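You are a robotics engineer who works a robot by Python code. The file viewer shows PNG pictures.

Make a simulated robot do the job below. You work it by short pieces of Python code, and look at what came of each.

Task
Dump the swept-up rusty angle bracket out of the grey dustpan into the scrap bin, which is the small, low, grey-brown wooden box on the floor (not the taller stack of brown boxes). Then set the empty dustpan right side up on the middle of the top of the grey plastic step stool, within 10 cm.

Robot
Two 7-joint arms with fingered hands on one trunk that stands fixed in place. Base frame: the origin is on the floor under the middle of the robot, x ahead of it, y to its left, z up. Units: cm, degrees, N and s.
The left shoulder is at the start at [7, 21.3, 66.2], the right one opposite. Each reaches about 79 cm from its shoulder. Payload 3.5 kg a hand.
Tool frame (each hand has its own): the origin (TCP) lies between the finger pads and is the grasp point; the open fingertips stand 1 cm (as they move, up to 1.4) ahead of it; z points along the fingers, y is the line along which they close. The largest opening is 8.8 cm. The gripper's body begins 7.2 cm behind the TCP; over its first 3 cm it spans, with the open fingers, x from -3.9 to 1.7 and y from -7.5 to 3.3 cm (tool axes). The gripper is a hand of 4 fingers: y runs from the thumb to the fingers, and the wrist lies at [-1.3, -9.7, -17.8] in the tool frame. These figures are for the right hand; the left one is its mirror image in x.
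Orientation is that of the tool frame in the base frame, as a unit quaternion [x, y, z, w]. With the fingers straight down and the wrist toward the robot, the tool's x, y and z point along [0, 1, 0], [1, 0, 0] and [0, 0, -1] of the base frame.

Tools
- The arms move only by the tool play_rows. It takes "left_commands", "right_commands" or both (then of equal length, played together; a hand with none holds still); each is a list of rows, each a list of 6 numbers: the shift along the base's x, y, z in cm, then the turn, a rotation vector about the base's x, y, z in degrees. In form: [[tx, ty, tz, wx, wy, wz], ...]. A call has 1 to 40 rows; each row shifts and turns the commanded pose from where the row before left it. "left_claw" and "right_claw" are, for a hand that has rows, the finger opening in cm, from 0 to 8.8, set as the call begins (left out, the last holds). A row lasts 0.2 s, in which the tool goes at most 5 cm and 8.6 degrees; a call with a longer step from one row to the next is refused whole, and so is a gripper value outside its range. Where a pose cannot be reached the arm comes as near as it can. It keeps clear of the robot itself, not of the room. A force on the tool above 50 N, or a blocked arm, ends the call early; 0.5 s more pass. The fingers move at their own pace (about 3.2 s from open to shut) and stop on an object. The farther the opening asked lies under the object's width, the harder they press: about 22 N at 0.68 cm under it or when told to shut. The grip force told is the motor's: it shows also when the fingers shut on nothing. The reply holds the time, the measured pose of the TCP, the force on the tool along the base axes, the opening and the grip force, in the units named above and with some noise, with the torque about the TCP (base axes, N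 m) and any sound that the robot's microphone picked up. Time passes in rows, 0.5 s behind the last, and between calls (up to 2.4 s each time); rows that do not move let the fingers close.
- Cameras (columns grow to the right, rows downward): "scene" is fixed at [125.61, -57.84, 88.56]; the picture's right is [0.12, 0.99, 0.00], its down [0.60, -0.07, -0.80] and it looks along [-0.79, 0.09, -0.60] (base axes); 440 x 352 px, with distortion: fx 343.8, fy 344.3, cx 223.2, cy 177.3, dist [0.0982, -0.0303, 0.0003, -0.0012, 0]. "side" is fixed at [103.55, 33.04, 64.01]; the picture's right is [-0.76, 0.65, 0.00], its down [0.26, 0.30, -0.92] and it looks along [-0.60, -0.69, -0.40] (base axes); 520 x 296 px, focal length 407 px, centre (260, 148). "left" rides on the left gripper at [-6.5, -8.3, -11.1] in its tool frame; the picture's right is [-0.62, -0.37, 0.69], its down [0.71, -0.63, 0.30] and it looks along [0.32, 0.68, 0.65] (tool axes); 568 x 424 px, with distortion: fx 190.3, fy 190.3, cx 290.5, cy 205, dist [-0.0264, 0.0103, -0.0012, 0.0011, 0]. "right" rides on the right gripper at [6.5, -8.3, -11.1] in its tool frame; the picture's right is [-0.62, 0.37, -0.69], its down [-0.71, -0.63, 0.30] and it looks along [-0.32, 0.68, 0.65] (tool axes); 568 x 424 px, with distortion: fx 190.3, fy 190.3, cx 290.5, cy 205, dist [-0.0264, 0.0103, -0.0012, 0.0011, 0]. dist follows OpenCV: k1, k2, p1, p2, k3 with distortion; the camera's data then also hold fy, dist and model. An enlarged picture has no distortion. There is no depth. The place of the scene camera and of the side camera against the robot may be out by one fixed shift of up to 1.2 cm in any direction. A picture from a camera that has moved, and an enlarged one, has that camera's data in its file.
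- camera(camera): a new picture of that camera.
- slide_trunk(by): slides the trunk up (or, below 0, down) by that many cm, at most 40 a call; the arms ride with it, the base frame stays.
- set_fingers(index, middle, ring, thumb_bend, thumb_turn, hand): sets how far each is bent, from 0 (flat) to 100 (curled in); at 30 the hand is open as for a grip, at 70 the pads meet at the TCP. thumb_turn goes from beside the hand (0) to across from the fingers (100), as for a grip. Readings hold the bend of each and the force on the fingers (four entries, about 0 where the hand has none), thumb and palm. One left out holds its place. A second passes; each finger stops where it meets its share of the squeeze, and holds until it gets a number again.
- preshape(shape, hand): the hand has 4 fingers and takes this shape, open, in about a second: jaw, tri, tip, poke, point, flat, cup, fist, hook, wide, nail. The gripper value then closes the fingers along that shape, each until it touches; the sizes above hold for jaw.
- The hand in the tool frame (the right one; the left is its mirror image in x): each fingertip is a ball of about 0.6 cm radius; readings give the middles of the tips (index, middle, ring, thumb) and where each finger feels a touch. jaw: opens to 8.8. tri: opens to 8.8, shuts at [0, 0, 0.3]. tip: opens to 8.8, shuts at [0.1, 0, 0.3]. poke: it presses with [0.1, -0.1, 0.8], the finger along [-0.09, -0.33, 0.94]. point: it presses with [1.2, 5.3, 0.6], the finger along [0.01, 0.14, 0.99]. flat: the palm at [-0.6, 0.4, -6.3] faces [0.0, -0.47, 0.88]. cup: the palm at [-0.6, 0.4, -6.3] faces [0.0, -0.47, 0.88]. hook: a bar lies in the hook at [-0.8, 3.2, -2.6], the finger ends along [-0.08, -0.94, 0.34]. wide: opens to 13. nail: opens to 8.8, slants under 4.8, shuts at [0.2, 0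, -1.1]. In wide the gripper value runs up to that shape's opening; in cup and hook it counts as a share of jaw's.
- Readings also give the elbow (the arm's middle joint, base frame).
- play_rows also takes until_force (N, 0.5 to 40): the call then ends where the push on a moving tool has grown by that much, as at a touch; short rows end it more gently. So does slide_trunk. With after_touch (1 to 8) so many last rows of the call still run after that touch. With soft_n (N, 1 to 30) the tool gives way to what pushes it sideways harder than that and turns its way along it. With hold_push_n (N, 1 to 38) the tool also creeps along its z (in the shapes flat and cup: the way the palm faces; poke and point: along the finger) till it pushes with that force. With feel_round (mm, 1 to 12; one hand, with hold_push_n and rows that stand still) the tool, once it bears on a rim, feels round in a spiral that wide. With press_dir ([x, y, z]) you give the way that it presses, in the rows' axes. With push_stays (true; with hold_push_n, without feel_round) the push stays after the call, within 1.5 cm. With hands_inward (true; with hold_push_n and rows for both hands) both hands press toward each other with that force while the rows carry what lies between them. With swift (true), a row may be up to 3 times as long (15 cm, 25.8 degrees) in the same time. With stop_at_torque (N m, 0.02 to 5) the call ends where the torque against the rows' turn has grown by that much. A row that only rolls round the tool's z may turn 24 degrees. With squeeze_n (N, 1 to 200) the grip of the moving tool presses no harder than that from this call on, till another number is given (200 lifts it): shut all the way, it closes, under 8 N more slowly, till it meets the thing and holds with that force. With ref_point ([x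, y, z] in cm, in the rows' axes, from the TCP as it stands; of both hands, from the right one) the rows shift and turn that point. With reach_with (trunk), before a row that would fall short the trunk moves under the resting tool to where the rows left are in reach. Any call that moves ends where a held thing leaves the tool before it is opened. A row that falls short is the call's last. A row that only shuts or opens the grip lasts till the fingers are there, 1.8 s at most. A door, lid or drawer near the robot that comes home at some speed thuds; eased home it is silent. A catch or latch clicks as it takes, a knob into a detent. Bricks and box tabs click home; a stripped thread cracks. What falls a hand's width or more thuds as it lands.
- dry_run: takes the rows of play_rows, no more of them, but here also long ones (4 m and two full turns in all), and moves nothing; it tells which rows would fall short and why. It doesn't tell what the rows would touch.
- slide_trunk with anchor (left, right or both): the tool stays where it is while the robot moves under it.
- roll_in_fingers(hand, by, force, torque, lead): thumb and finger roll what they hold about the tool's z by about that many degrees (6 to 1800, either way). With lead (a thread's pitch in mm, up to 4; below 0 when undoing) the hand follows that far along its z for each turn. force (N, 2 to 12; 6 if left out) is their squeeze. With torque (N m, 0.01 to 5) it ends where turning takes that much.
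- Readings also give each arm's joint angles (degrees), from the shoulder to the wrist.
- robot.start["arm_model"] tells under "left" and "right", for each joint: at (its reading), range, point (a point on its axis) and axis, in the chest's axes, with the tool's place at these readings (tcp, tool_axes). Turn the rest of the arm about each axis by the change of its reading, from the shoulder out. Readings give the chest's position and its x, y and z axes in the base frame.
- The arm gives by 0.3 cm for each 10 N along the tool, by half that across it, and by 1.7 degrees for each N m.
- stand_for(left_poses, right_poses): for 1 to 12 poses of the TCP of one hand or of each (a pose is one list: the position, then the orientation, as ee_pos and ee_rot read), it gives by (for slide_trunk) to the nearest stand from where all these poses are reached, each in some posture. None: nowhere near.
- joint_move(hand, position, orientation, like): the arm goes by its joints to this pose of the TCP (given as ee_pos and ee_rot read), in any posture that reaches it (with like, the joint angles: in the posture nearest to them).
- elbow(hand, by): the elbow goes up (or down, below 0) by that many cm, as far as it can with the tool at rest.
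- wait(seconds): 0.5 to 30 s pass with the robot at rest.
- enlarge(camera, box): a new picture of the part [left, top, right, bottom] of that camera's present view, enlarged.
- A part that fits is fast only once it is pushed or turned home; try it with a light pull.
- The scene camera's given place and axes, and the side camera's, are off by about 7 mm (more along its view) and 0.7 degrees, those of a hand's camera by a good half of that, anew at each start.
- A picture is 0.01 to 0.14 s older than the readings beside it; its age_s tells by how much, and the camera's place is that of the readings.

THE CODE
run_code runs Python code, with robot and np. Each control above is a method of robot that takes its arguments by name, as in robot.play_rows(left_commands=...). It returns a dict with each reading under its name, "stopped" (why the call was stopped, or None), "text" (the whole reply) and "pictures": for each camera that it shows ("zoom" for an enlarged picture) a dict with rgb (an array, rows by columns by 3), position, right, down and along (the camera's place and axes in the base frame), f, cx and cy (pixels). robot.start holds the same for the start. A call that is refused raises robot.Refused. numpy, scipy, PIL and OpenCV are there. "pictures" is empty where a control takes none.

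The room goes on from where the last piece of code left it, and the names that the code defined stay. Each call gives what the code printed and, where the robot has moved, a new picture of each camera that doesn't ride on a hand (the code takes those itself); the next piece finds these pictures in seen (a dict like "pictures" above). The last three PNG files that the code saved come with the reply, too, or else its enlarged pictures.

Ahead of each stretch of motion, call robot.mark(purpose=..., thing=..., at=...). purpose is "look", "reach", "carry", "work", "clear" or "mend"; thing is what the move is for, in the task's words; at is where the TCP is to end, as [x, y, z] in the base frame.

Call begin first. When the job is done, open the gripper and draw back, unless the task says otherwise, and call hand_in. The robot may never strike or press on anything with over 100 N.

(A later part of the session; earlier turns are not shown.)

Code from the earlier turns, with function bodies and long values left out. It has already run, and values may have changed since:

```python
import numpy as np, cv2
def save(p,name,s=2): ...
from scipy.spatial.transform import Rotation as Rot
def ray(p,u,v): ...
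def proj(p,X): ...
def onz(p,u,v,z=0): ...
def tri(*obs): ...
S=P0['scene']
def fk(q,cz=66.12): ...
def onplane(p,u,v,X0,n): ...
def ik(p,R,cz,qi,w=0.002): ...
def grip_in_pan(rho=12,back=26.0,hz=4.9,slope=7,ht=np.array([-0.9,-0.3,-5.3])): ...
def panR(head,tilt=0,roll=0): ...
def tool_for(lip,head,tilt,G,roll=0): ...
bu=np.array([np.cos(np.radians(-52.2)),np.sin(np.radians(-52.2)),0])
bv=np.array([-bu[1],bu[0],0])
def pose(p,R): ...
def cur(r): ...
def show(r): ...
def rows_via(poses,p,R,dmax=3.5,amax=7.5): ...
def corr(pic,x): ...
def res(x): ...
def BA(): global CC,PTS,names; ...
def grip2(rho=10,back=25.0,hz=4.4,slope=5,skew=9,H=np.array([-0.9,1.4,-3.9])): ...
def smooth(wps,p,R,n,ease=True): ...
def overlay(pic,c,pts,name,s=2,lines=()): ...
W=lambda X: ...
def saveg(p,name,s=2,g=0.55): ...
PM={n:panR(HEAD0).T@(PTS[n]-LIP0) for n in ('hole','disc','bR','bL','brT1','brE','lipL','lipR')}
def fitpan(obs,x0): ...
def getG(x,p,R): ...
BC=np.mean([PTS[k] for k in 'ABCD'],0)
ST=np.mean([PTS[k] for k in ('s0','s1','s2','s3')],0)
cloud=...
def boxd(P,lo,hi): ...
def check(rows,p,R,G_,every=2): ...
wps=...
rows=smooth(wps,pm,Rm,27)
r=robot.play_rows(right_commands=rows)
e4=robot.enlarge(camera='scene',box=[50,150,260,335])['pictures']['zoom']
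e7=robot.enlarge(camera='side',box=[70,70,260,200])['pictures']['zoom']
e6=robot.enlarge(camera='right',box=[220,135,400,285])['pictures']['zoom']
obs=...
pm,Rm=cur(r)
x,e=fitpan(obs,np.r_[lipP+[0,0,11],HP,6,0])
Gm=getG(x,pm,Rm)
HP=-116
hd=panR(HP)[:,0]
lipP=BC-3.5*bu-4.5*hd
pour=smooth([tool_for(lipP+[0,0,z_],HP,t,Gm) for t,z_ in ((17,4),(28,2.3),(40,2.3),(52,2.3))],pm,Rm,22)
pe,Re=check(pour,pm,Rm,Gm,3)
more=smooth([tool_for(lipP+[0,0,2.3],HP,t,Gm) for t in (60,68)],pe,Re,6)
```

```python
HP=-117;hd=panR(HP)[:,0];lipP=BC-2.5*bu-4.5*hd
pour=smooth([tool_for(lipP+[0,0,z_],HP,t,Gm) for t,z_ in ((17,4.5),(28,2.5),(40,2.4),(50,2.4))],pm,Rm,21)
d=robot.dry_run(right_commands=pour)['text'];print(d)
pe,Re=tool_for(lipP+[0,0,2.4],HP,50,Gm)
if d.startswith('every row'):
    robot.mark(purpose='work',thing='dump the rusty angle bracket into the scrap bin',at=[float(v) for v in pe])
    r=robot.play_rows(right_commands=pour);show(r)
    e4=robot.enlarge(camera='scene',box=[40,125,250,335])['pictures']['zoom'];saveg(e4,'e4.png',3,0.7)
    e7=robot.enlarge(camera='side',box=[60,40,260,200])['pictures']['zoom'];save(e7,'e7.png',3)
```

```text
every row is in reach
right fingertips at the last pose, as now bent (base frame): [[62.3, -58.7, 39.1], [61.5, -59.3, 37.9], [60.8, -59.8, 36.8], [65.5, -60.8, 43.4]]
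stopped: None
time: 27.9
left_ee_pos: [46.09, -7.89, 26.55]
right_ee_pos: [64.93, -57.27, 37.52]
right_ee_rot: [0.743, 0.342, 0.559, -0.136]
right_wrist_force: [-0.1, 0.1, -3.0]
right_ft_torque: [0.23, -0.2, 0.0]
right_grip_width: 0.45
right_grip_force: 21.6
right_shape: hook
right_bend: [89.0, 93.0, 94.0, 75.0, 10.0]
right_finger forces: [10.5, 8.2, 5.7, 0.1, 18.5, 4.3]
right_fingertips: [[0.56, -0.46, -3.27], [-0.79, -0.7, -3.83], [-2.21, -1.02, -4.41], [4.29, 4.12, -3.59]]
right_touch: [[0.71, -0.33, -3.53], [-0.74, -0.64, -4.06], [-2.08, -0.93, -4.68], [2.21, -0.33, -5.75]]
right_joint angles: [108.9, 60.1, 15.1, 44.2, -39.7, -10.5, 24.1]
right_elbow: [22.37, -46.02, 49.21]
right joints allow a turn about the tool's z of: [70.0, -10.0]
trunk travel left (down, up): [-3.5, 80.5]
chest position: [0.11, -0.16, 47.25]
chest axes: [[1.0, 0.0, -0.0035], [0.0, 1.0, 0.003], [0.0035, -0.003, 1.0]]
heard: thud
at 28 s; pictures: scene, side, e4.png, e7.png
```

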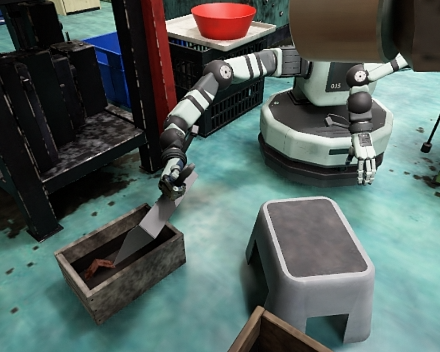

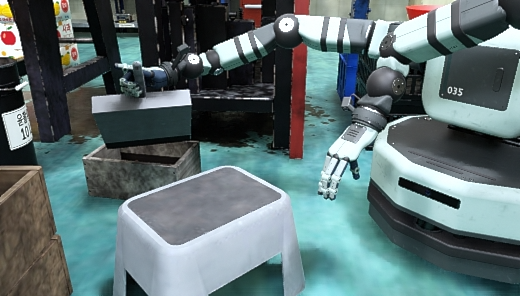

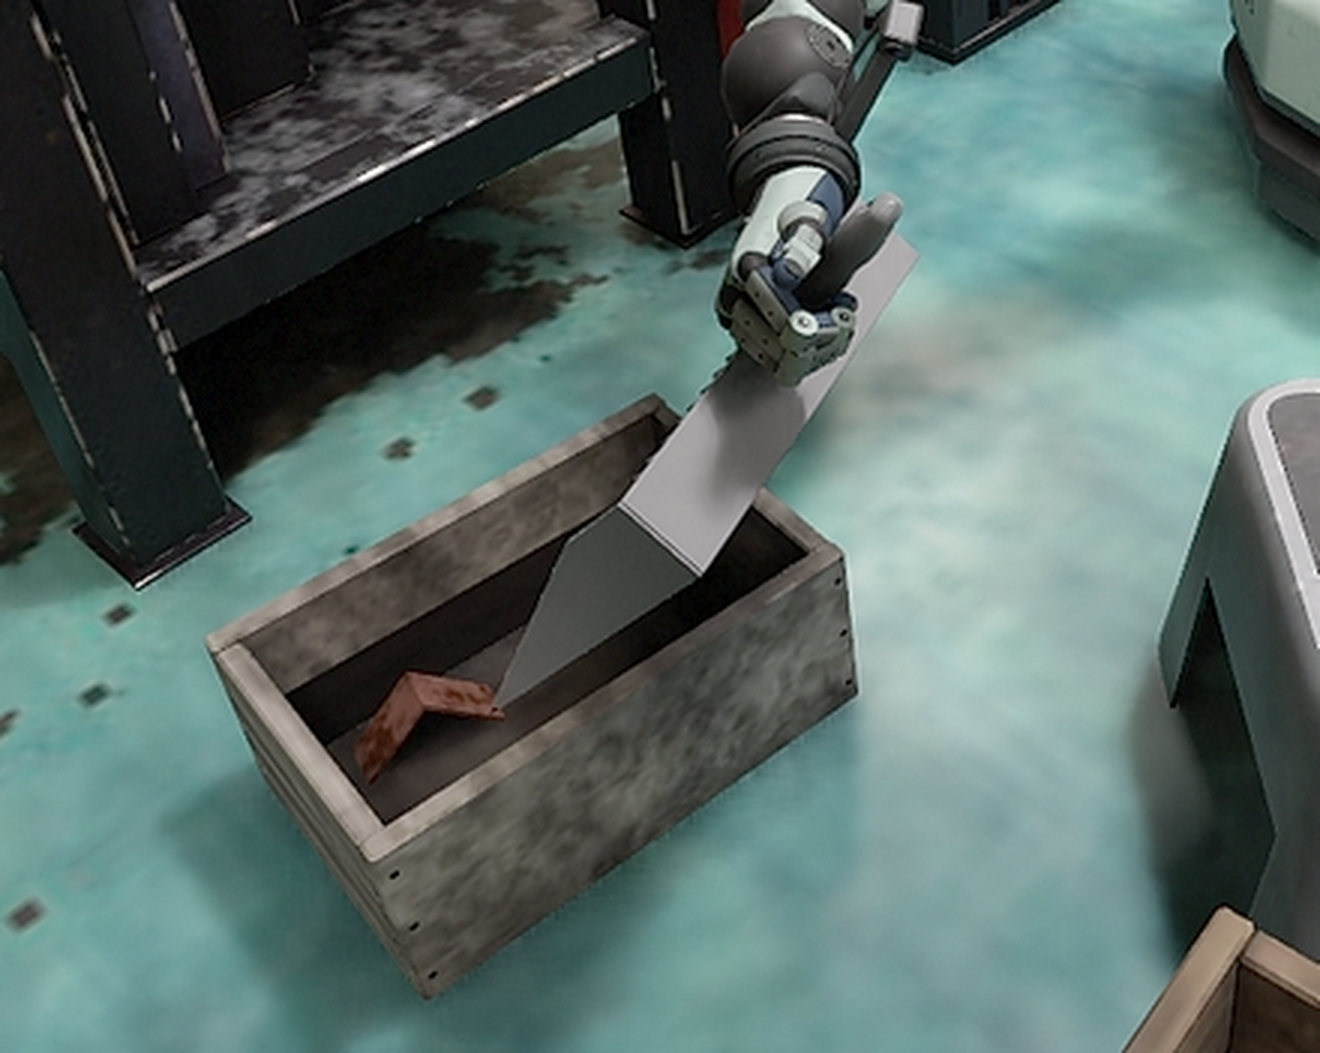

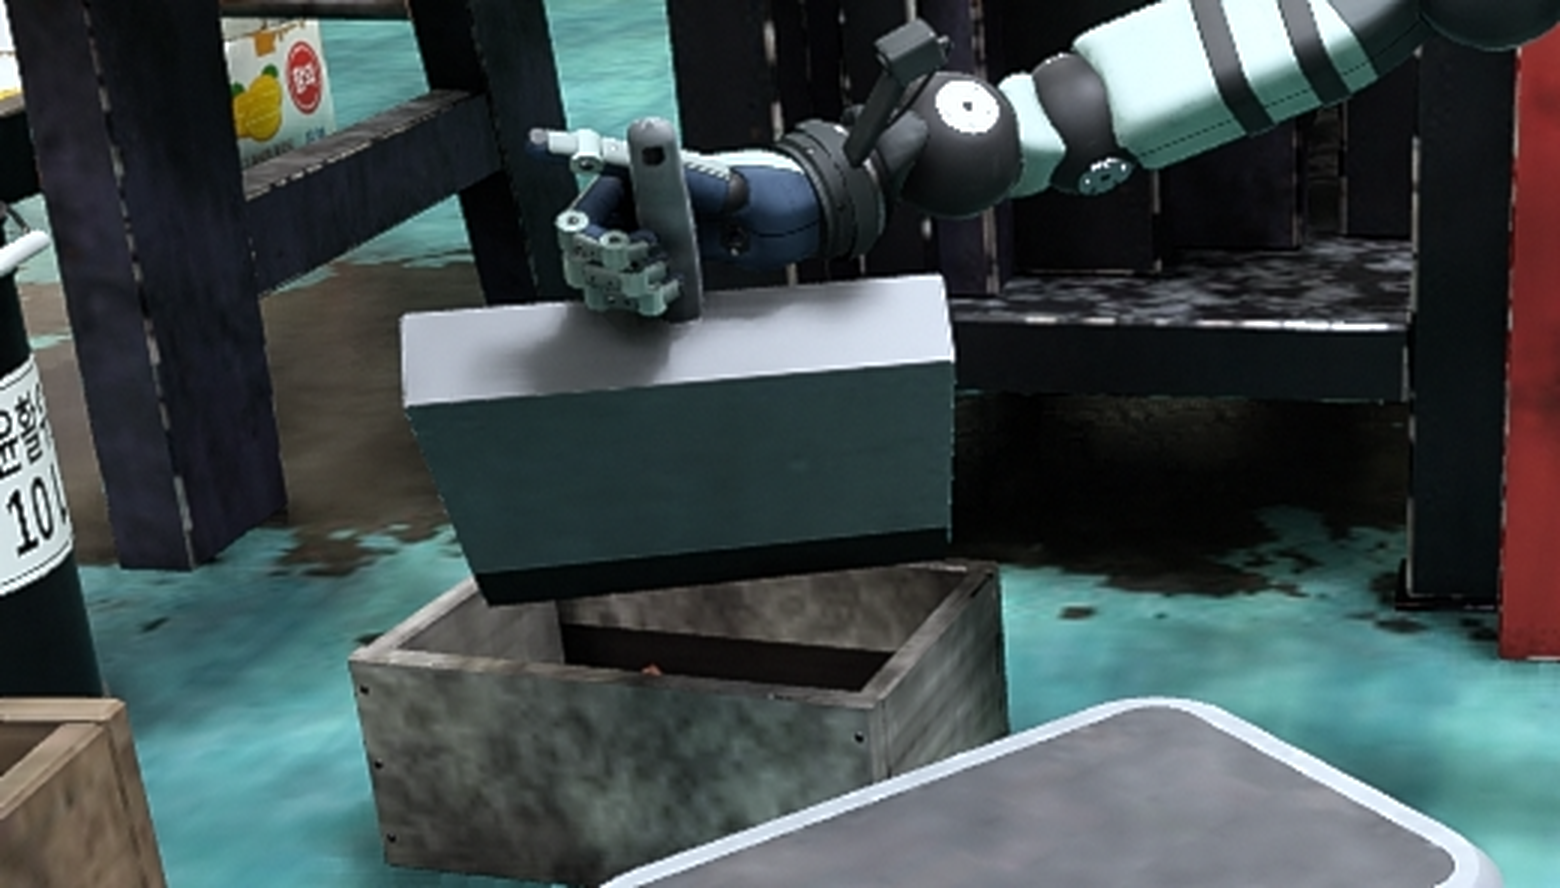

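```python
pm,Rm=cur(r)
obs=[(0,e4,n,u/3,v/3) for n,u,v in (('lipL',491,712),('bL',619,502),('bLb',702,576),('bRb',919,257))]+[(1,e7,n,u/3,v/3) for n,u,v in (('bL',402,315),('bLb',405,406),('bRb',955,358),('bR',942,276),('lipL',489,605),('lipR',949,557))]
x,e=fitpan(obs,np.r_[lipP+[0,0,2],HP,50,0]);print(x,e)
Gm=getG(x,pm,Rm);print(Gm)
print('box corner',tri((corr(e4,CC[0]),1226/3,908/3),(corr(e7,CC[1]),123/3,701/3)))
print('bracket apex',tri((corr(e4,CC[0]),409/3,673/3),(corr(e7,CC[1]),653/3,664/3)))
Sc=corr(S,CC[0]);bz=tri((corr(e4,CC[0]),1226/3,908/3),(corr(e7,CC[1]),123/3,701/3))[0][2]
print('box rim',onz(Sc,683/3,1055/3,bz),onz(Sc,1000/3,1053/3,bz))
HS=0;lipS=ST+13*panR(HS)[:,0]
pS,RS=tool_for(lipS,HS,0,Gm);print(pS)
wps=[(np.array([61.5,-51,38.]),panR(-100,25,0)@Gm[1]),(np.array([54,-38,34.]),panR(-55,4,0)@Gm[1]),(np.array([50,-28,29.5]),panR(-16,0,0)@Gm[1]),(pS+[0,0,3.5],RS)]
rows=smooth(wps,pm,Rm,24);check(rows,pm,Rm,Gm)
print(robot.dry_run(right_commands=rows+[[0,0,-4,0,0,0]])['text'])
```

```text
[  53.89  -73.3    15.93 -117.24   47.73   -1.12] 0.18637550606546682
(array([-28.97,   2.47,   0.29]), array([[-0.94,  0.1 , -0.33],
       [-0.04,  0.91,  0.41],
       [ 0.34,  0.4 , -0.85]]))
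box corner (array([ 88.78, -45.91,  29.76]), [0.0, 0.0])
bracket apex (array([ 52.87, -86.88,   5.9 ]), [0.03, 0.03])
box rim [ 96.48 -52.84  29.76] [ 98.19 -35.21  29.76]
[ 48.81 -23.97  22.15]
0 [ 64.7  -56.85  37.62] lip [ 53.82 -73.69  16.57] [-115.78   46.1    -0.72] stool 19.0 bin 3.7 lefthand 35.3 base 42.4 step 0.5 2.0
2 [ 63.53 -54.68  37.91] lip [ 53.59 -75.28  19.97] [-109.57   37.68    0.18] stool 19.6 bin 7.2 lefthand 33.4 base 41.6 step 1.5 6.1
4 [ 62.02 -51.94  38.  ] lip [ 54.07 -76.25  24.19] [-102.56   27.89    0.08] stool 20.4 bin 11.4 lefthand 31.1 base 40.8 step 1.6 6.0
6 [ 60.33 -48.99  37.82] lip [ 55.95 -75.92  27.78] [-94.04  19.72  -0.06] stool 20.7 bin 15.0 lefthand 28.8 base 39.0 step 1.8 5.9
8 [ 58.41 -45.84  37.01] lip [ 59.01 -74.05  30.01] [-83.76  13.41  -0.03] stool 18.3 bin 17.3 lefthand 25.2 base 36.2 step 1.9 6.1
10 [ 56.45 -42.58  35.81] lip [ 62.8  -70.57  31.17] [-72.27   8.65   0.  ] stool 14.6 bin 18.4 lefthand 22.1 base 33.5 step 2.0 6.3
12 [ 54.66 -39.34  34.51] lip [ 66.85 -65.58  31.62] [-60.18   5.16   0.01] stool 11.7 bin 18.9 lefthand 19.5 base 31.4 step 1.9 6.3
14 [ 53.18 -36.21  33.34] lip [ 70.68 -59.36  31.69] [-48.03   2.71  -0.02] stool 10.5 bin 19.2 lefthand 17.0 base 30.1 step 1.8 6.2
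16 [ 51.88 -33.12  32.15] lip [ 73.84 -52.15  31.29] [-36.03   1.12  -0.03] stool 9.4 bin 20.1 lefthand 13.5 base 29.1 step 1.8 6.0
18 [ 50.71 -30.06  30.71] lip [ 76.15 -44.13  30.3 ] [-24.08   0.25  -0.01] stool 8.3 bin 21.6 lefthand 10.3 base 27.0 step 1.8 6.0
20 [ 49.68 -27.    28.75] lip [ 77.49 -35.48  28.48] [-12.07  -0.03  -0.  ] stool 6.5 bin 23.6 lefthand 6.4 base 25.3 step 1.9 6.0
22 [ 48.94 -24.47  26.2 ] lip [ 77.8  -27.96  25.92] [-2.01 -0.   -0.  ] stool 3.9 bin 25.1 lefthand 3.7 base 24.2 step 1.5 4.0
23 [ 48.81 -23.97  25.65] lip [ 77.77 -26.44  25.36] [0. 0. 0.] stool 3.4 bin 25.5 lefthand 3.3 base 24.0 step 0.8 2.0
every row is in reach
right fingertips at the last pose, as now bent (base frame): [[49.1, -25.6, 24.5], [50.6, -26.1, 24.4], [52.1, -26.5, 24.3], [46.2, -21.8, 27.8]]
at 28 s; pictures: scene, side
```

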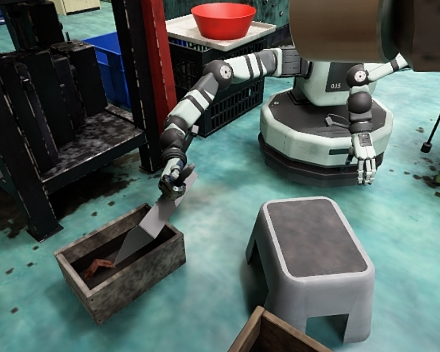

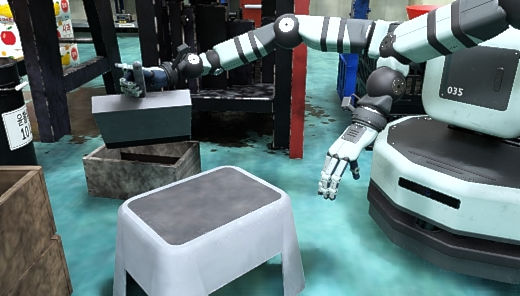

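```python
wps[-1]=(pS+[0,0,2.8],RS)
rows=smooth(wps,pm,Rm,23)
robot.mark(purpose='carry',thing='empty grey dustpan to the step stool',at=[float(v) for v in pS])
r=robot.play_rows(right_commands=rows);show(r)
e4=robot.enlarge(camera='scene',box=[225,130,395,290])['pictures']['zoom'];save(e4,'e4.png',3)
e7=robot.enlarge(camera='side',box=[105,85,335,255])['pictures']['zoom'];save(e7,'e7.png',3)
```

```text
stopped: None
time: 33.5
left_ee_pos: [46.09, -7.89, 26.54]
right_ee_pos: [48.76, -24.01, 24.98]
right_ee_rot: [0.014, 0.962, 0.21, -0.174]
right_wrist_force: [0.0, 0.2, -3.1]
right_ft_torque: [0.1, 0.39, -0.02]
right_grip_width: 0.47
right_grip_force: 22.1
right_shape: hook
right_bend: [89.0, 93.0, 94.0, 75.0, 10.0]
right_finger forces: [10.3, 8.4, 6.5, 0.0, 20.5, 2.3]
right_fingertips: [[0.56, -0.46, -3.27], [-0.79, -0.7, -3.83], [-2.21, -1.02, -4.41], [4.29, 4.12, -3.59]]
right_touch: [[0.78, -0.32, -3.63], [-0.76, -0.63, -4.09], [-2.06, -0.91, -4.69], [2.18, -0.31, -5.64]]
right_joint angles: [97.5, 44.7, 36.4, 59.9, -44.4, -81.0, -60.9]
right_elbow: [29.38, -40.72, 47.63]
right joints allow a turn about the tool's z of: [240.0, 0.0]
trunk travel left (down, up): [-3.5, 80.5]
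chest position: [0.13, -0.12, 47.22]
chest axes: [[1.0, 0.0, -0.0039], [0.0, 1.0, 0.0021], [0.0039, -0.0021, 1.0]]
at 34 s; pictures: scene, side, e4.png, e7.png
```

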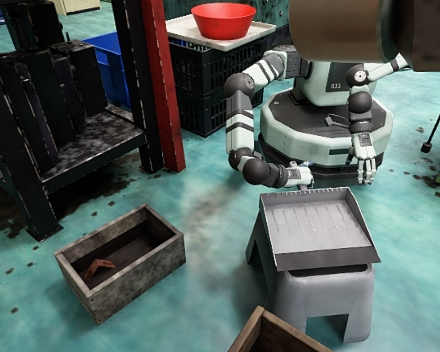

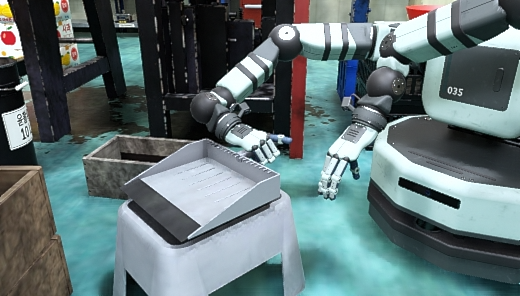

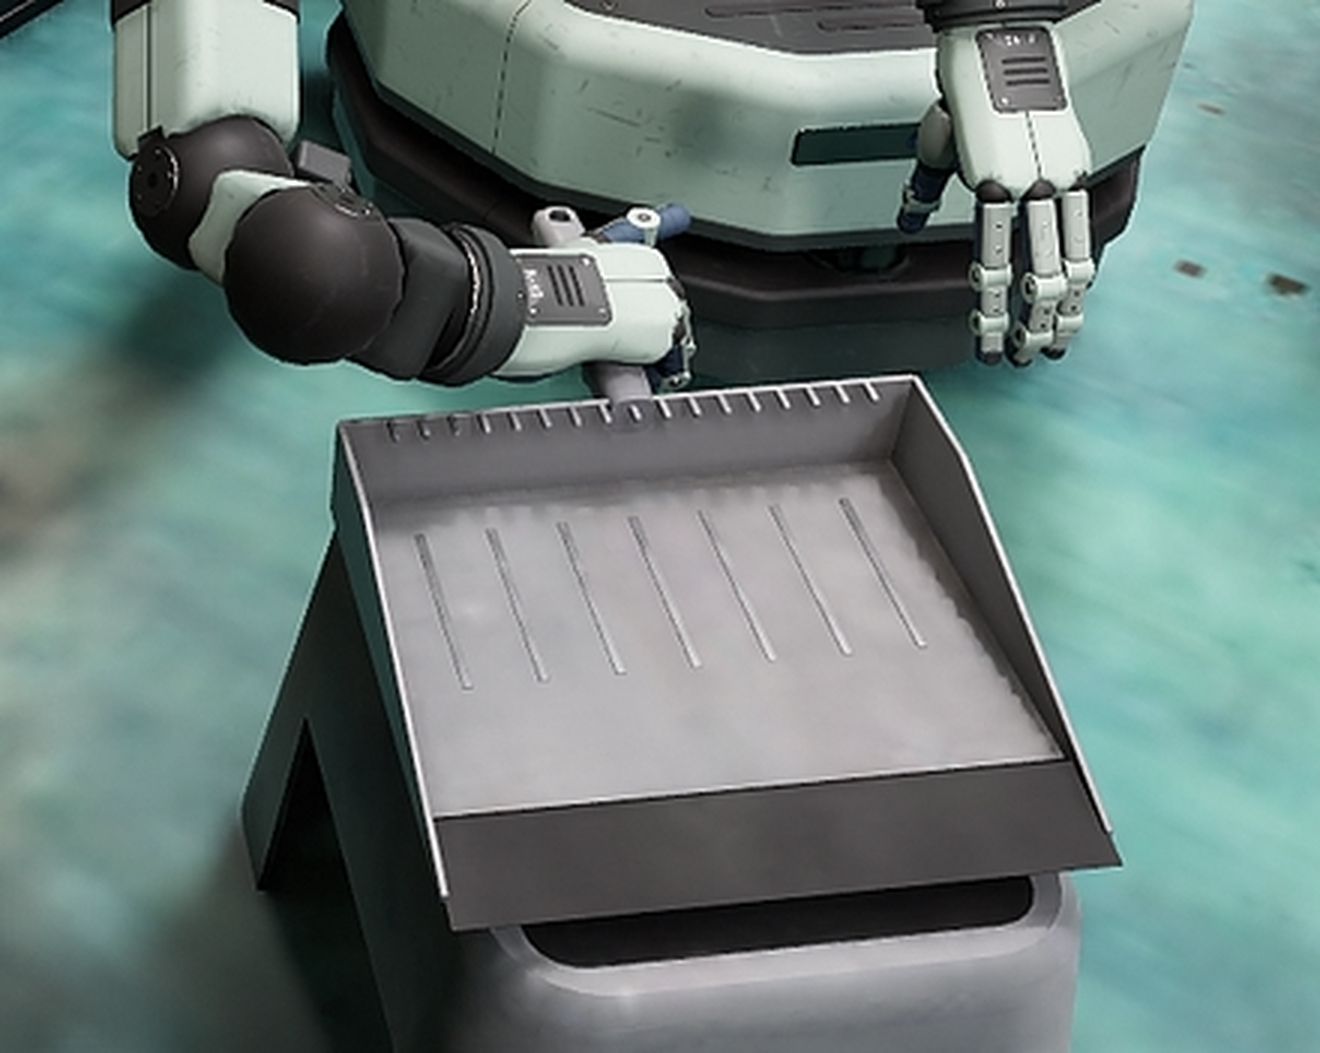

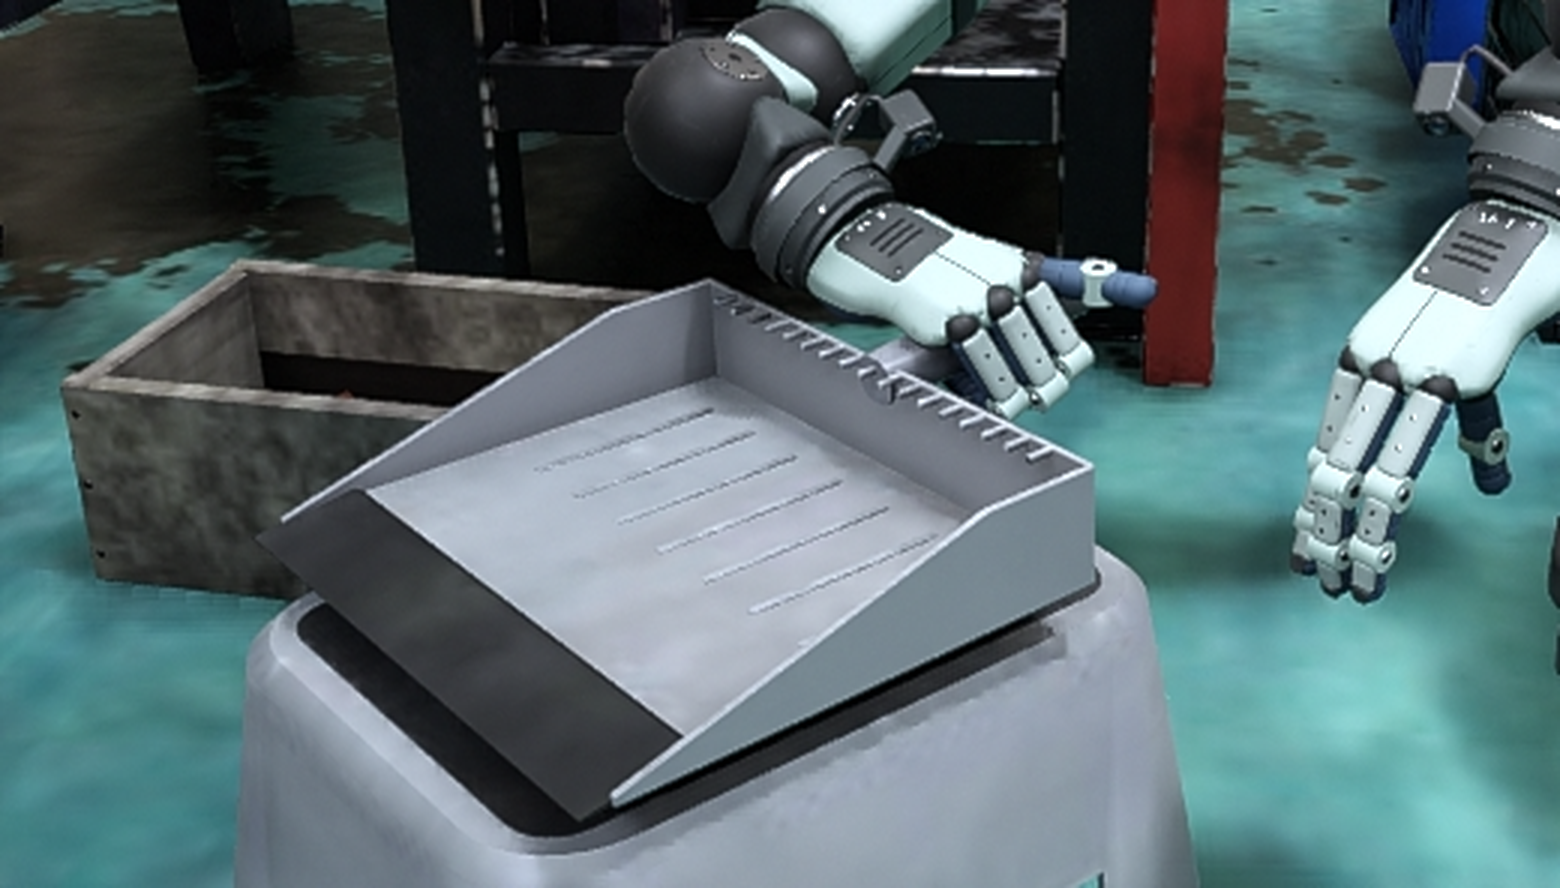

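```python
pm,Rm=cur(r)
obs=[(0,e4,n,u/3,v/3) for n,u,v in (('lipR',450,931),('lipL',1123,865),('bR',338,422),('bL',919,375),('disc',631,415),('hole',556,215))]+[(1,e7,n,u/3,v/3) for n,u,v in (('lipR',256,540),('lipL',579,821),('bR',709,279),('bL',1094,465),('bLb',1094,579))]
x,e=fitpan(obs,np.r_[lipS+[0,0,3],0,0,0]);print(x,e,lipS)
if abs(x[4])<3 and abs(x[5])<3:
    w=Rot.from_matrix(panR(x[3])@panR(*x[3:]).T).as_rotvec(degrees=True)
    rows=[[0,0,-0.45]+[float(v) for v in w/4]]*4+[[0,0,-0.2,0,0,0]]*9
    r=robot.play_rows(right_commands=rows,until_force=3.0);show(r)
    e7=robot.enlarge(camera='side',box=[105,85,335,255])['pictures']['zoom'];save(e7,'e7.png',3)
    h4=robot.camera(camera='right')['pictures']['right'];saveg(h4,'h4.png',2,0.7)
```

```text
[ 77.3  -26.72  23.89   0.01   1.56   0.43] 0.1505339045337344 [ 77.77 -26.44  21.86]
stopped: stopped in row 11 (right hand): the force on the tool changed by as much as was asked; the commanded pose now lies on the row's line, as far along as the tool got
time: 36.2
left_ee_pos: [46.09, -7.89, 26.54]
right_ee_pos: [48.72, -24.08, 22.37]
right_ee_rot: [0.011, 0.966, 0.206, -0.158]
right_wrist_force: [-0.5, -0.8, -1.7]
right_ft_torque: [0.07, 0.26, 0.02]
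right_grip_width: 0.45
right_grip_force: 21.7
right_shape: hook
right_bend: [89.0, 93.0, 94.0, 75.0, 10.0]
right_finger forces: [10.3, 8.1, 6.0, 0.0, 19.5, 3.7]
right_fingertips: [[0.56, -0.46, -3.27], [-0.75, -0.7, -3.94], [-2.21, -1.02, -4.41], [4.29, 4.12, -3.59]]
right_touch: [[0.71, -0.28, -3.55], [-0.69, -0.58, -4.2], [-2.15, -0.9, -4.72], [2.18, -0.17, -5.79]]
right_joint angles: [94.7, 43.5, 34.4, 58.4, -46.0, -78.3, -64.2]
right_elbow: [29.92, -40.51, 46.69]
right joints allow a turn about the tool's z of: [240.0, 0.0]
trunk travel left (down, up): [-3.4, 80.6]
chest position: [0.12, -0.11, 47.22]
chest axes: [[1.0, 0.0, -0.0036], [0.0, 1.0, 0.0019], [0.0036, -0.0019, 1.0]]
stopped in row 11 (right hand): the force on the tool changed by as much as was asked; the commanded pose now lies on the row's line, as far along as the tool got
at 36 s; pictures: scene, side, e7.png, h4.png
```

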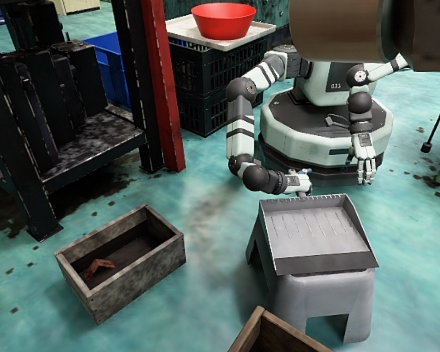

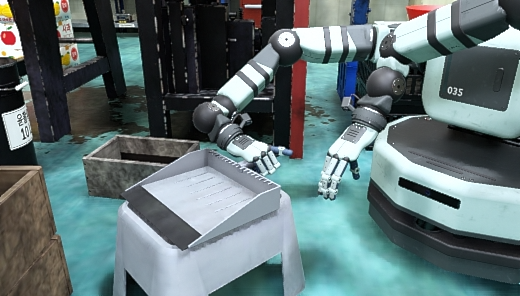

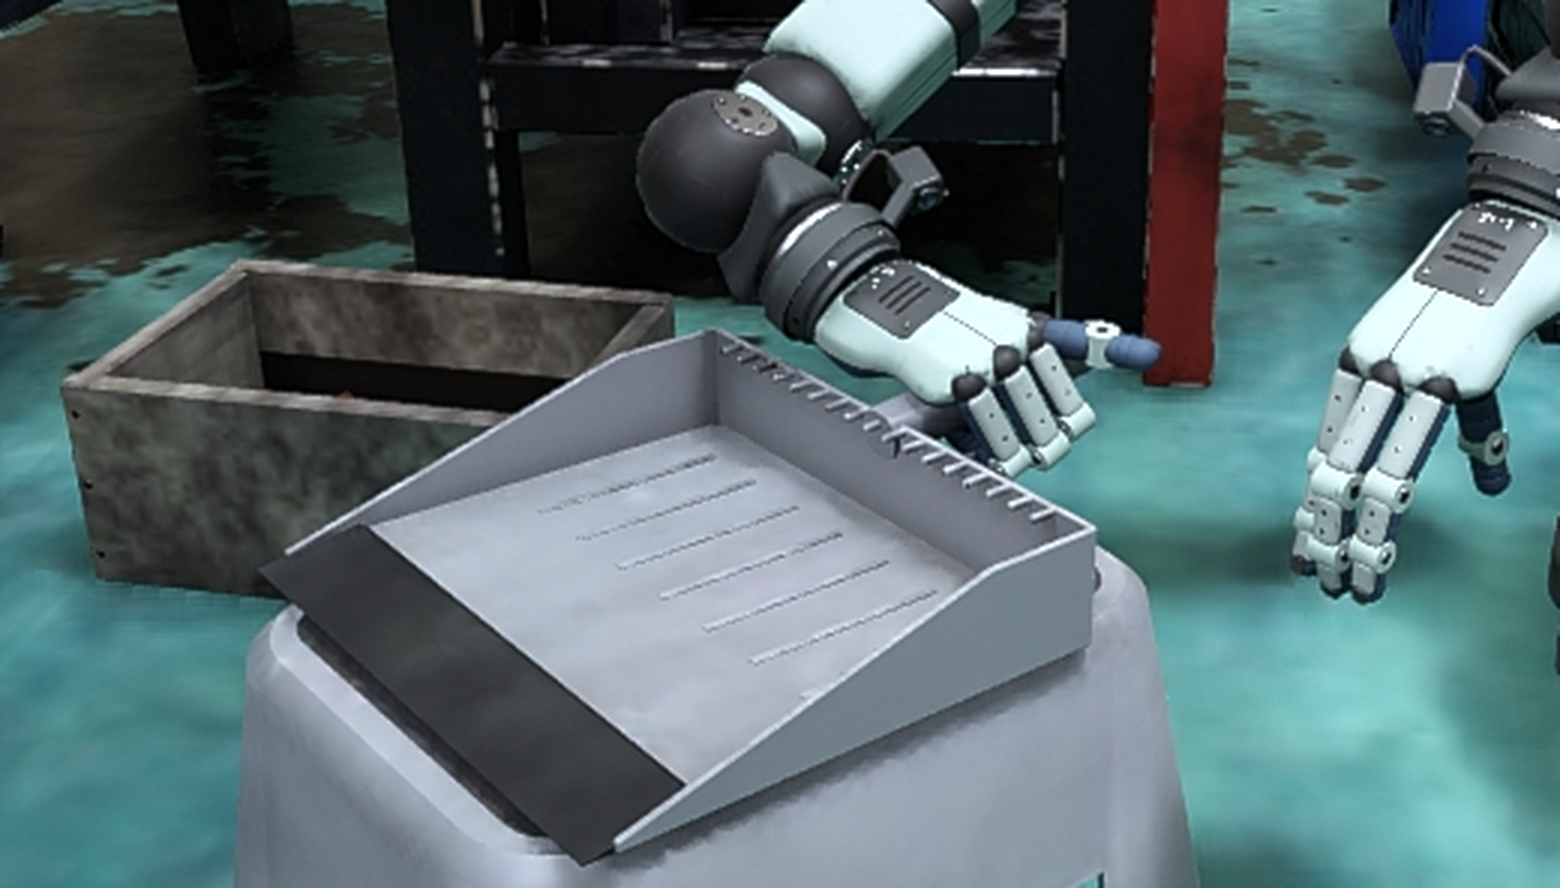

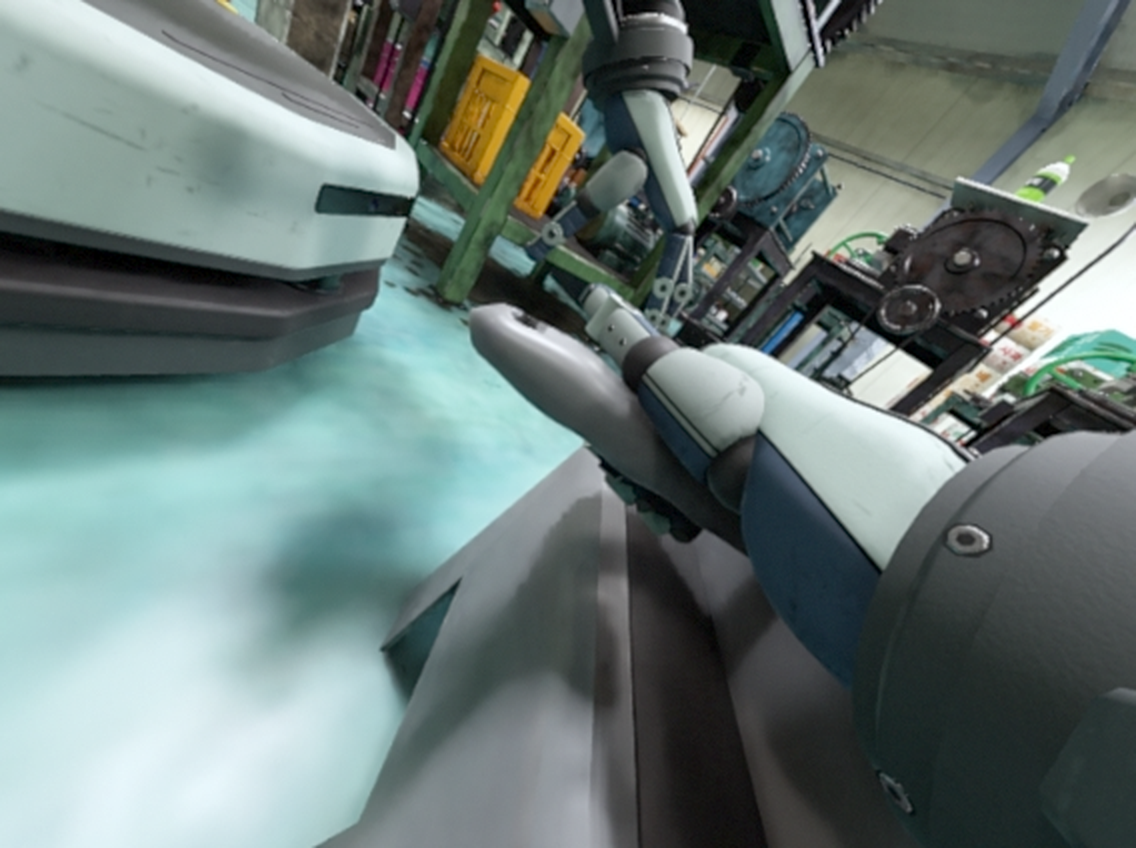

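```python
pm,Rm=cur(r)
end=pm+[-9,-7,18]
robot.mark(purpose='clear',thing='empty grey dustpan on the step stool',at=[float(v) for v in end])
r=robot.play_rows(right_commands=[[0]*6]*3,right_claw=8.8);show(r)
tp=np.array(r['right_fingertips'])
if r['stopped'] is None and tp[:3,1].min()>1.8 and max(r['right_finger forces'][:3])<0.6:
    Rend=Rot.from_euler('z',-15,degrees=True).as_matrix()@Rm
    rows=smooth([(pm+[-0.3,0.3,7],Rm),(end,Rend)],pm,Rm,11)
    print(np.cumsum(np.array(rows),0))
    d=robot.dry_run(right_commands=rows)['text'];print(d)
    if d.startswith('every row'):
        r=robot.play_rows(right_commands=rows);show(r)
e4=robot.enlarge(camera='scene',box=[225,130,395,290])['pictures']['zoom'];save(e4,'e4.png',3)
e7=robot.enlarge(camera='side',box=[105,85,335,255])['pictures']['zoom'];save(e7,'e7.png',3)
e8=robot.enlarge(camera='scene',box=[45,195,195,335])['pictures']['zoom'];saveg(e8,'e8.png',2,0.7)
```

```text
stopped: None
time: 37.6
left_ee_pos: [46.08, -7.89, 26.56]
right_ee_pos: [48.93, -24.02, 22.55]
right_ee_rot: [0.011, 0.966, 0.206, -0.157]
right_wrist_force: [-1.3, -0.1, 3.2]
right_mean force: [-0.83, -0.26, 2.45]
right_ft_torque: [-0.09, -0.02, -0.02]
right_grip_width: 3.96
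right_grip_force: 0.0
right_shape: hook
right_bend: [60.0, 53.0, 58.0, 75.0, 13.0]
right_finger forces: [0.0, 0.1, 0.0, 0.0, 3.1, 0.0]
right_fingertips: [[0.66, 2.72, -1.37], [-0.81, 3.09, -0.83], [-2.38, 2.59, -1.4], [4.16, 4.06, -3.57]]
right_touch: [-, -, -, [2.24, -0.09, -5.31]]
right_joint angles: [94.7, 43.4, 34.8, 58.1, -45.9, -78.5, -64.1]
right_elbow: [29.92, -40.51, 46.69]
right joints allow a turn about the tool's z of: [240.0, 0.0]
trunk travel left (down, up): [-3.4, 80.6]
chest position: [0.09, -0.1, 47.23]
chest axes: [[1.0, 0.0, -0.003], [0.0, 1.0, 0.0017], [0.003, -0.0017, 1.0]]
[[ -0.01   0.1    0.92   0.    -0.     0.03]
 [ -0.05   0.22   2.72   0.    -0.     0.17]
 [ -0.17   0.29   5.26   0.     0.     0.3 ]
 [ -0.36   0.29   7.5    0.    -0.    -0.2 ]
 [ -0.88  -0.04   9.57   0.     0.    -1.65]
 [ -1.84  -0.78  11.55  -0.    -0.    -3.84]
 [ -3.18  -1.89  13.41   0.    -0.    -6.53]
 [ -4.86  -3.33  15.12   0.     0.    -9.46]
 [ -6.81  -5.05  16.66   0.    -0.   -12.37]
 [ -8.25  -6.33  17.58   0.     0.   -14.17]
 [ -9.    -7.    18.    -0.     0.   -15.  ]]
every row is in reach
right fingertips at the last pose, as now bent (base frame): [[40.3, -29.1, 42.7], [41.6, -28.8, 42.0], [43.0, -29.8, 41.7], [37.9, -28.2, 46.1]]
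stopped: None
time: 40.9
left_ee_pos: [46.08, -7.89, 26.56]
right_ee_pos: [39.74, -30.87, 40.34]
right_ee_rot: [0.136, 0.956, 0.224, -0.131]
right_wrist_force: [-0.5, -0.3, 0.1]
right_ft_torque: [0.01, 0.01, 0.0]
right_grip_width: 3.96
right_grip_force: 0.1
right_shape: hook
right_bend: [60.0, 53.0, 58.0, 74.0, 14.0]
right_finger forces: [0.0, 0.0, 0.0, 0.0, 0.0, 0.1]
right_fingertips: [[0.66, 2.72, -1.37], [-0.81, 3.09, -0.83], [-2.38, 2.59, -1.4], [4.21, 4.08, -3.49]]
right_joint angles: [159.5, 53.9, -15.0, 93.4, -49.4, -72.0, -51.8]
right_elbow: [15.36, -45.55, 61.82]
right joints allow a turn about the tool's z of: [260.0, -10.0]
trunk travel left (down, up): [-3.4, 80.6]
chest position: [0.08, -0.12, 47.23]
chest axes: [[1.0, 0.0, -0.0027], [0.0, 1.0, 0.0021], [0.0027, -0.0021, 1.0]]
at 41 s; pictures: scene, side, e4.png, e7.png, e8.png
```

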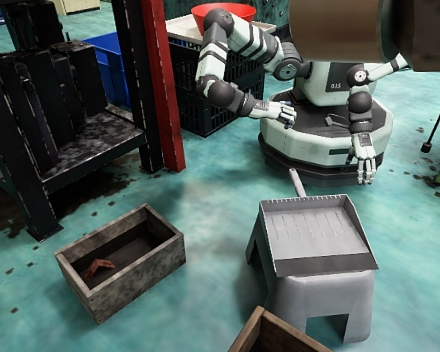

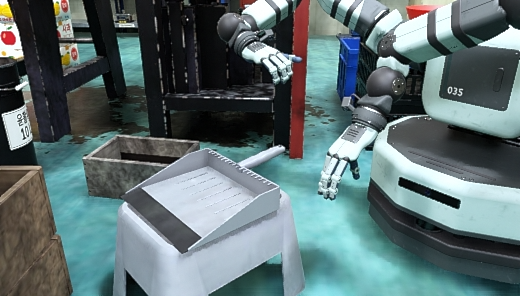

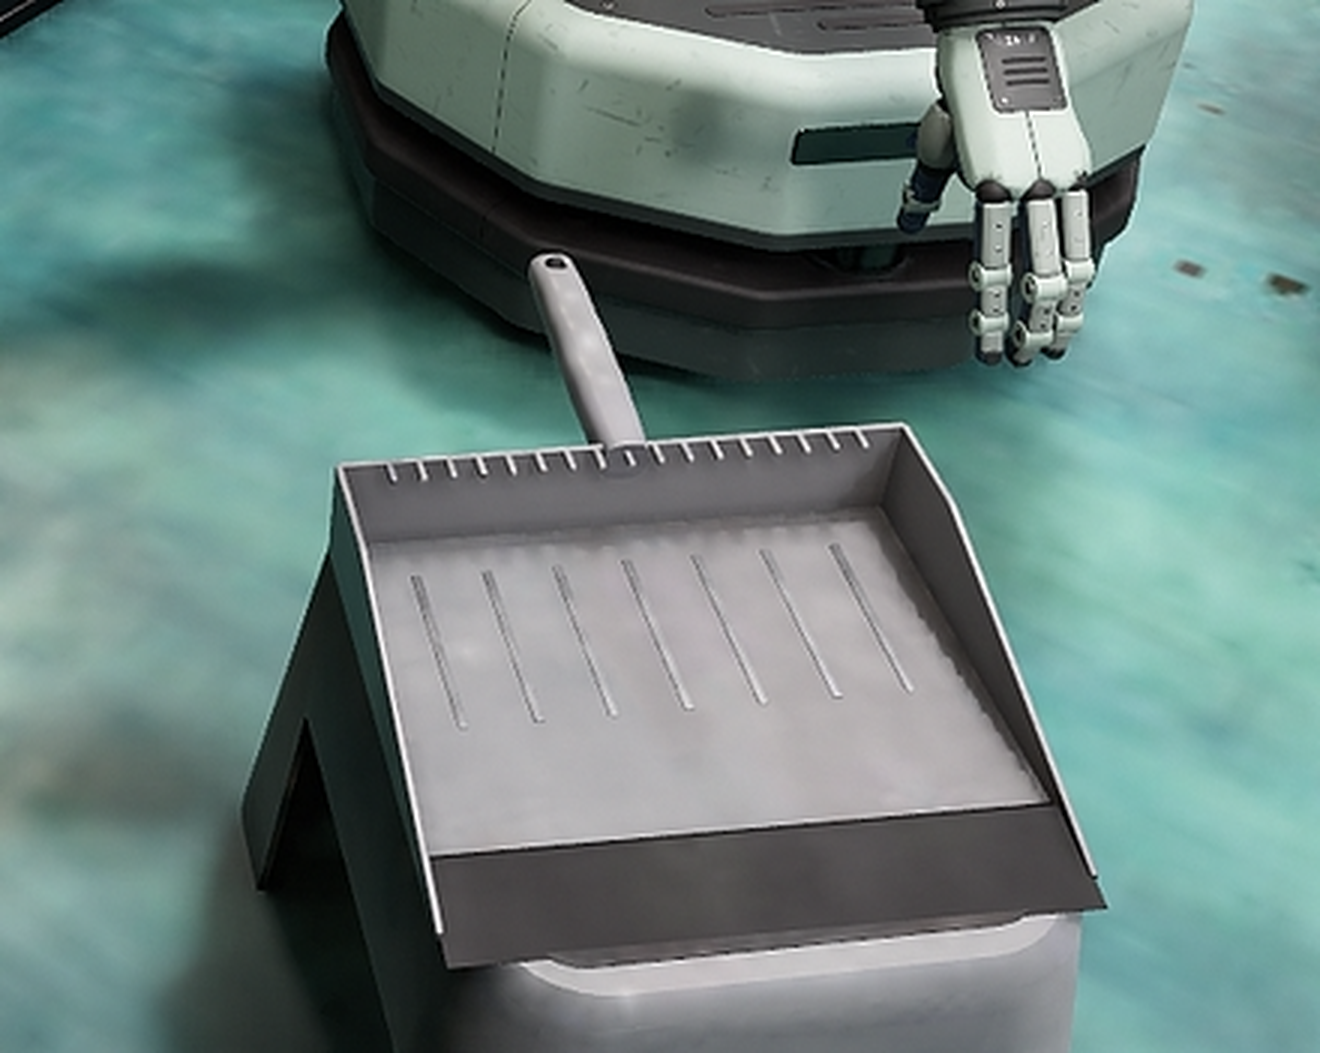

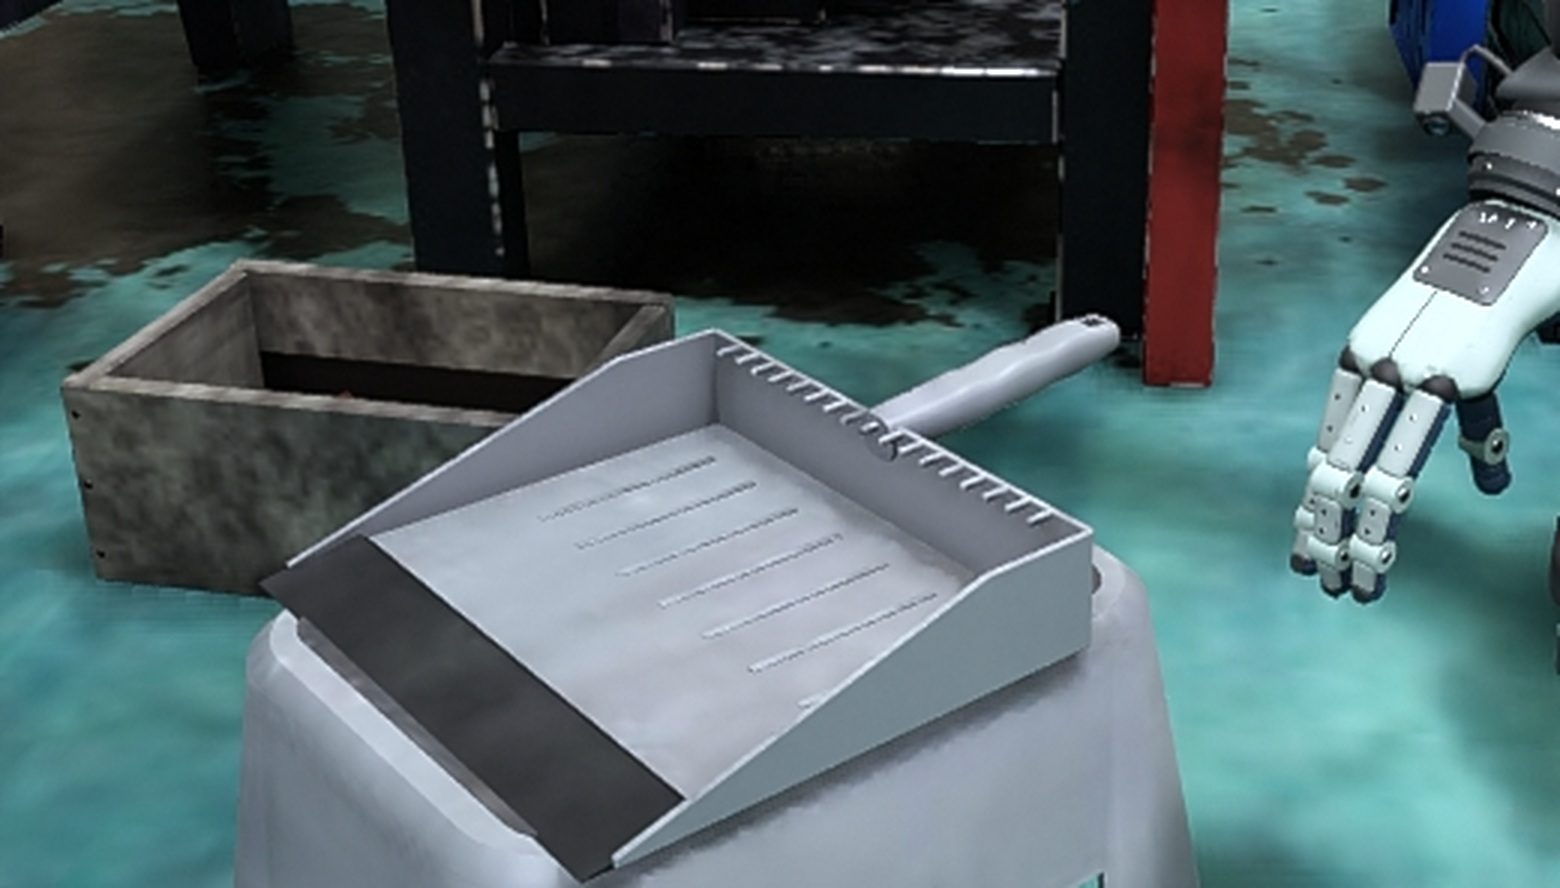

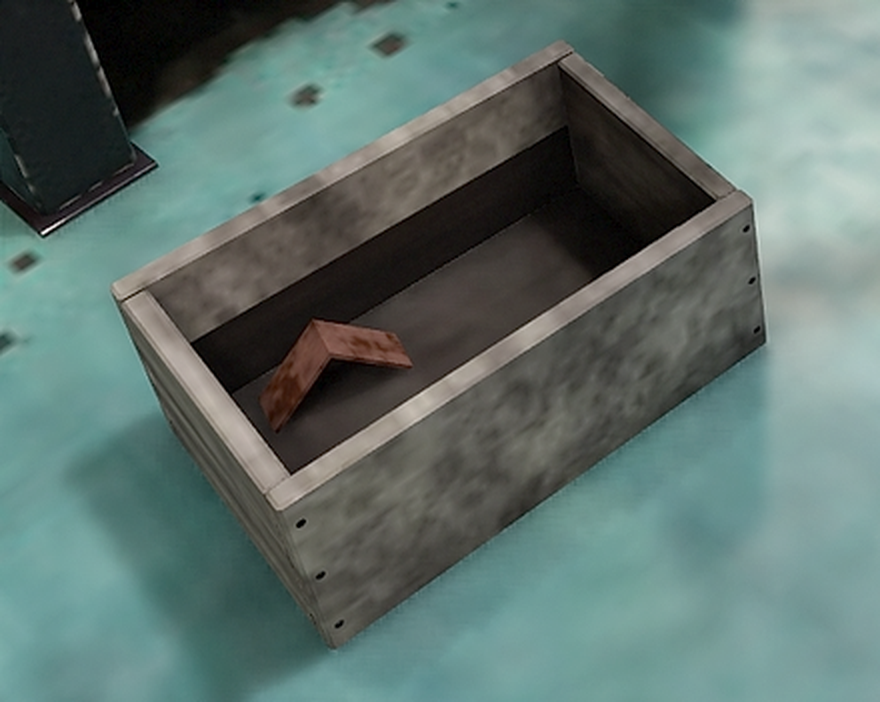

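```python
obs=[(0,e4,n,u/3,v/3) for n,u,v in (('lipR',444,970),('lipL',1108,907),('bR',337,466),('bL',906,423),('hole',554,262))]+[(1,e7,n,u/3,v/3) for n,u,v in (('lipR',259,583),('lipL',580,883),('bR',716,329),('bL',1092,530),('hole',1093,321))]
x,e=fitpan(obs,np.r_[lipS,0,0,0]);print(x,e)
for nm,b_ in (('tray centre',10.75),('whole incl. handle',17)): print(nm,x[:3]-b_*panR(*x[3:])[:,0]-ST)
```

```text
[ 77.41 -26.78  21.83  -0.31   0.37  -0.08] 0.15388332094054213
tray centre [ 1.89 -0.28  0.04]
whole incl. handle [-4.36 -0.24  0.08]
at 41 s; pictures: none, as the robot has not moved
```

Request:
hand_in()

```text
Handed in.
```

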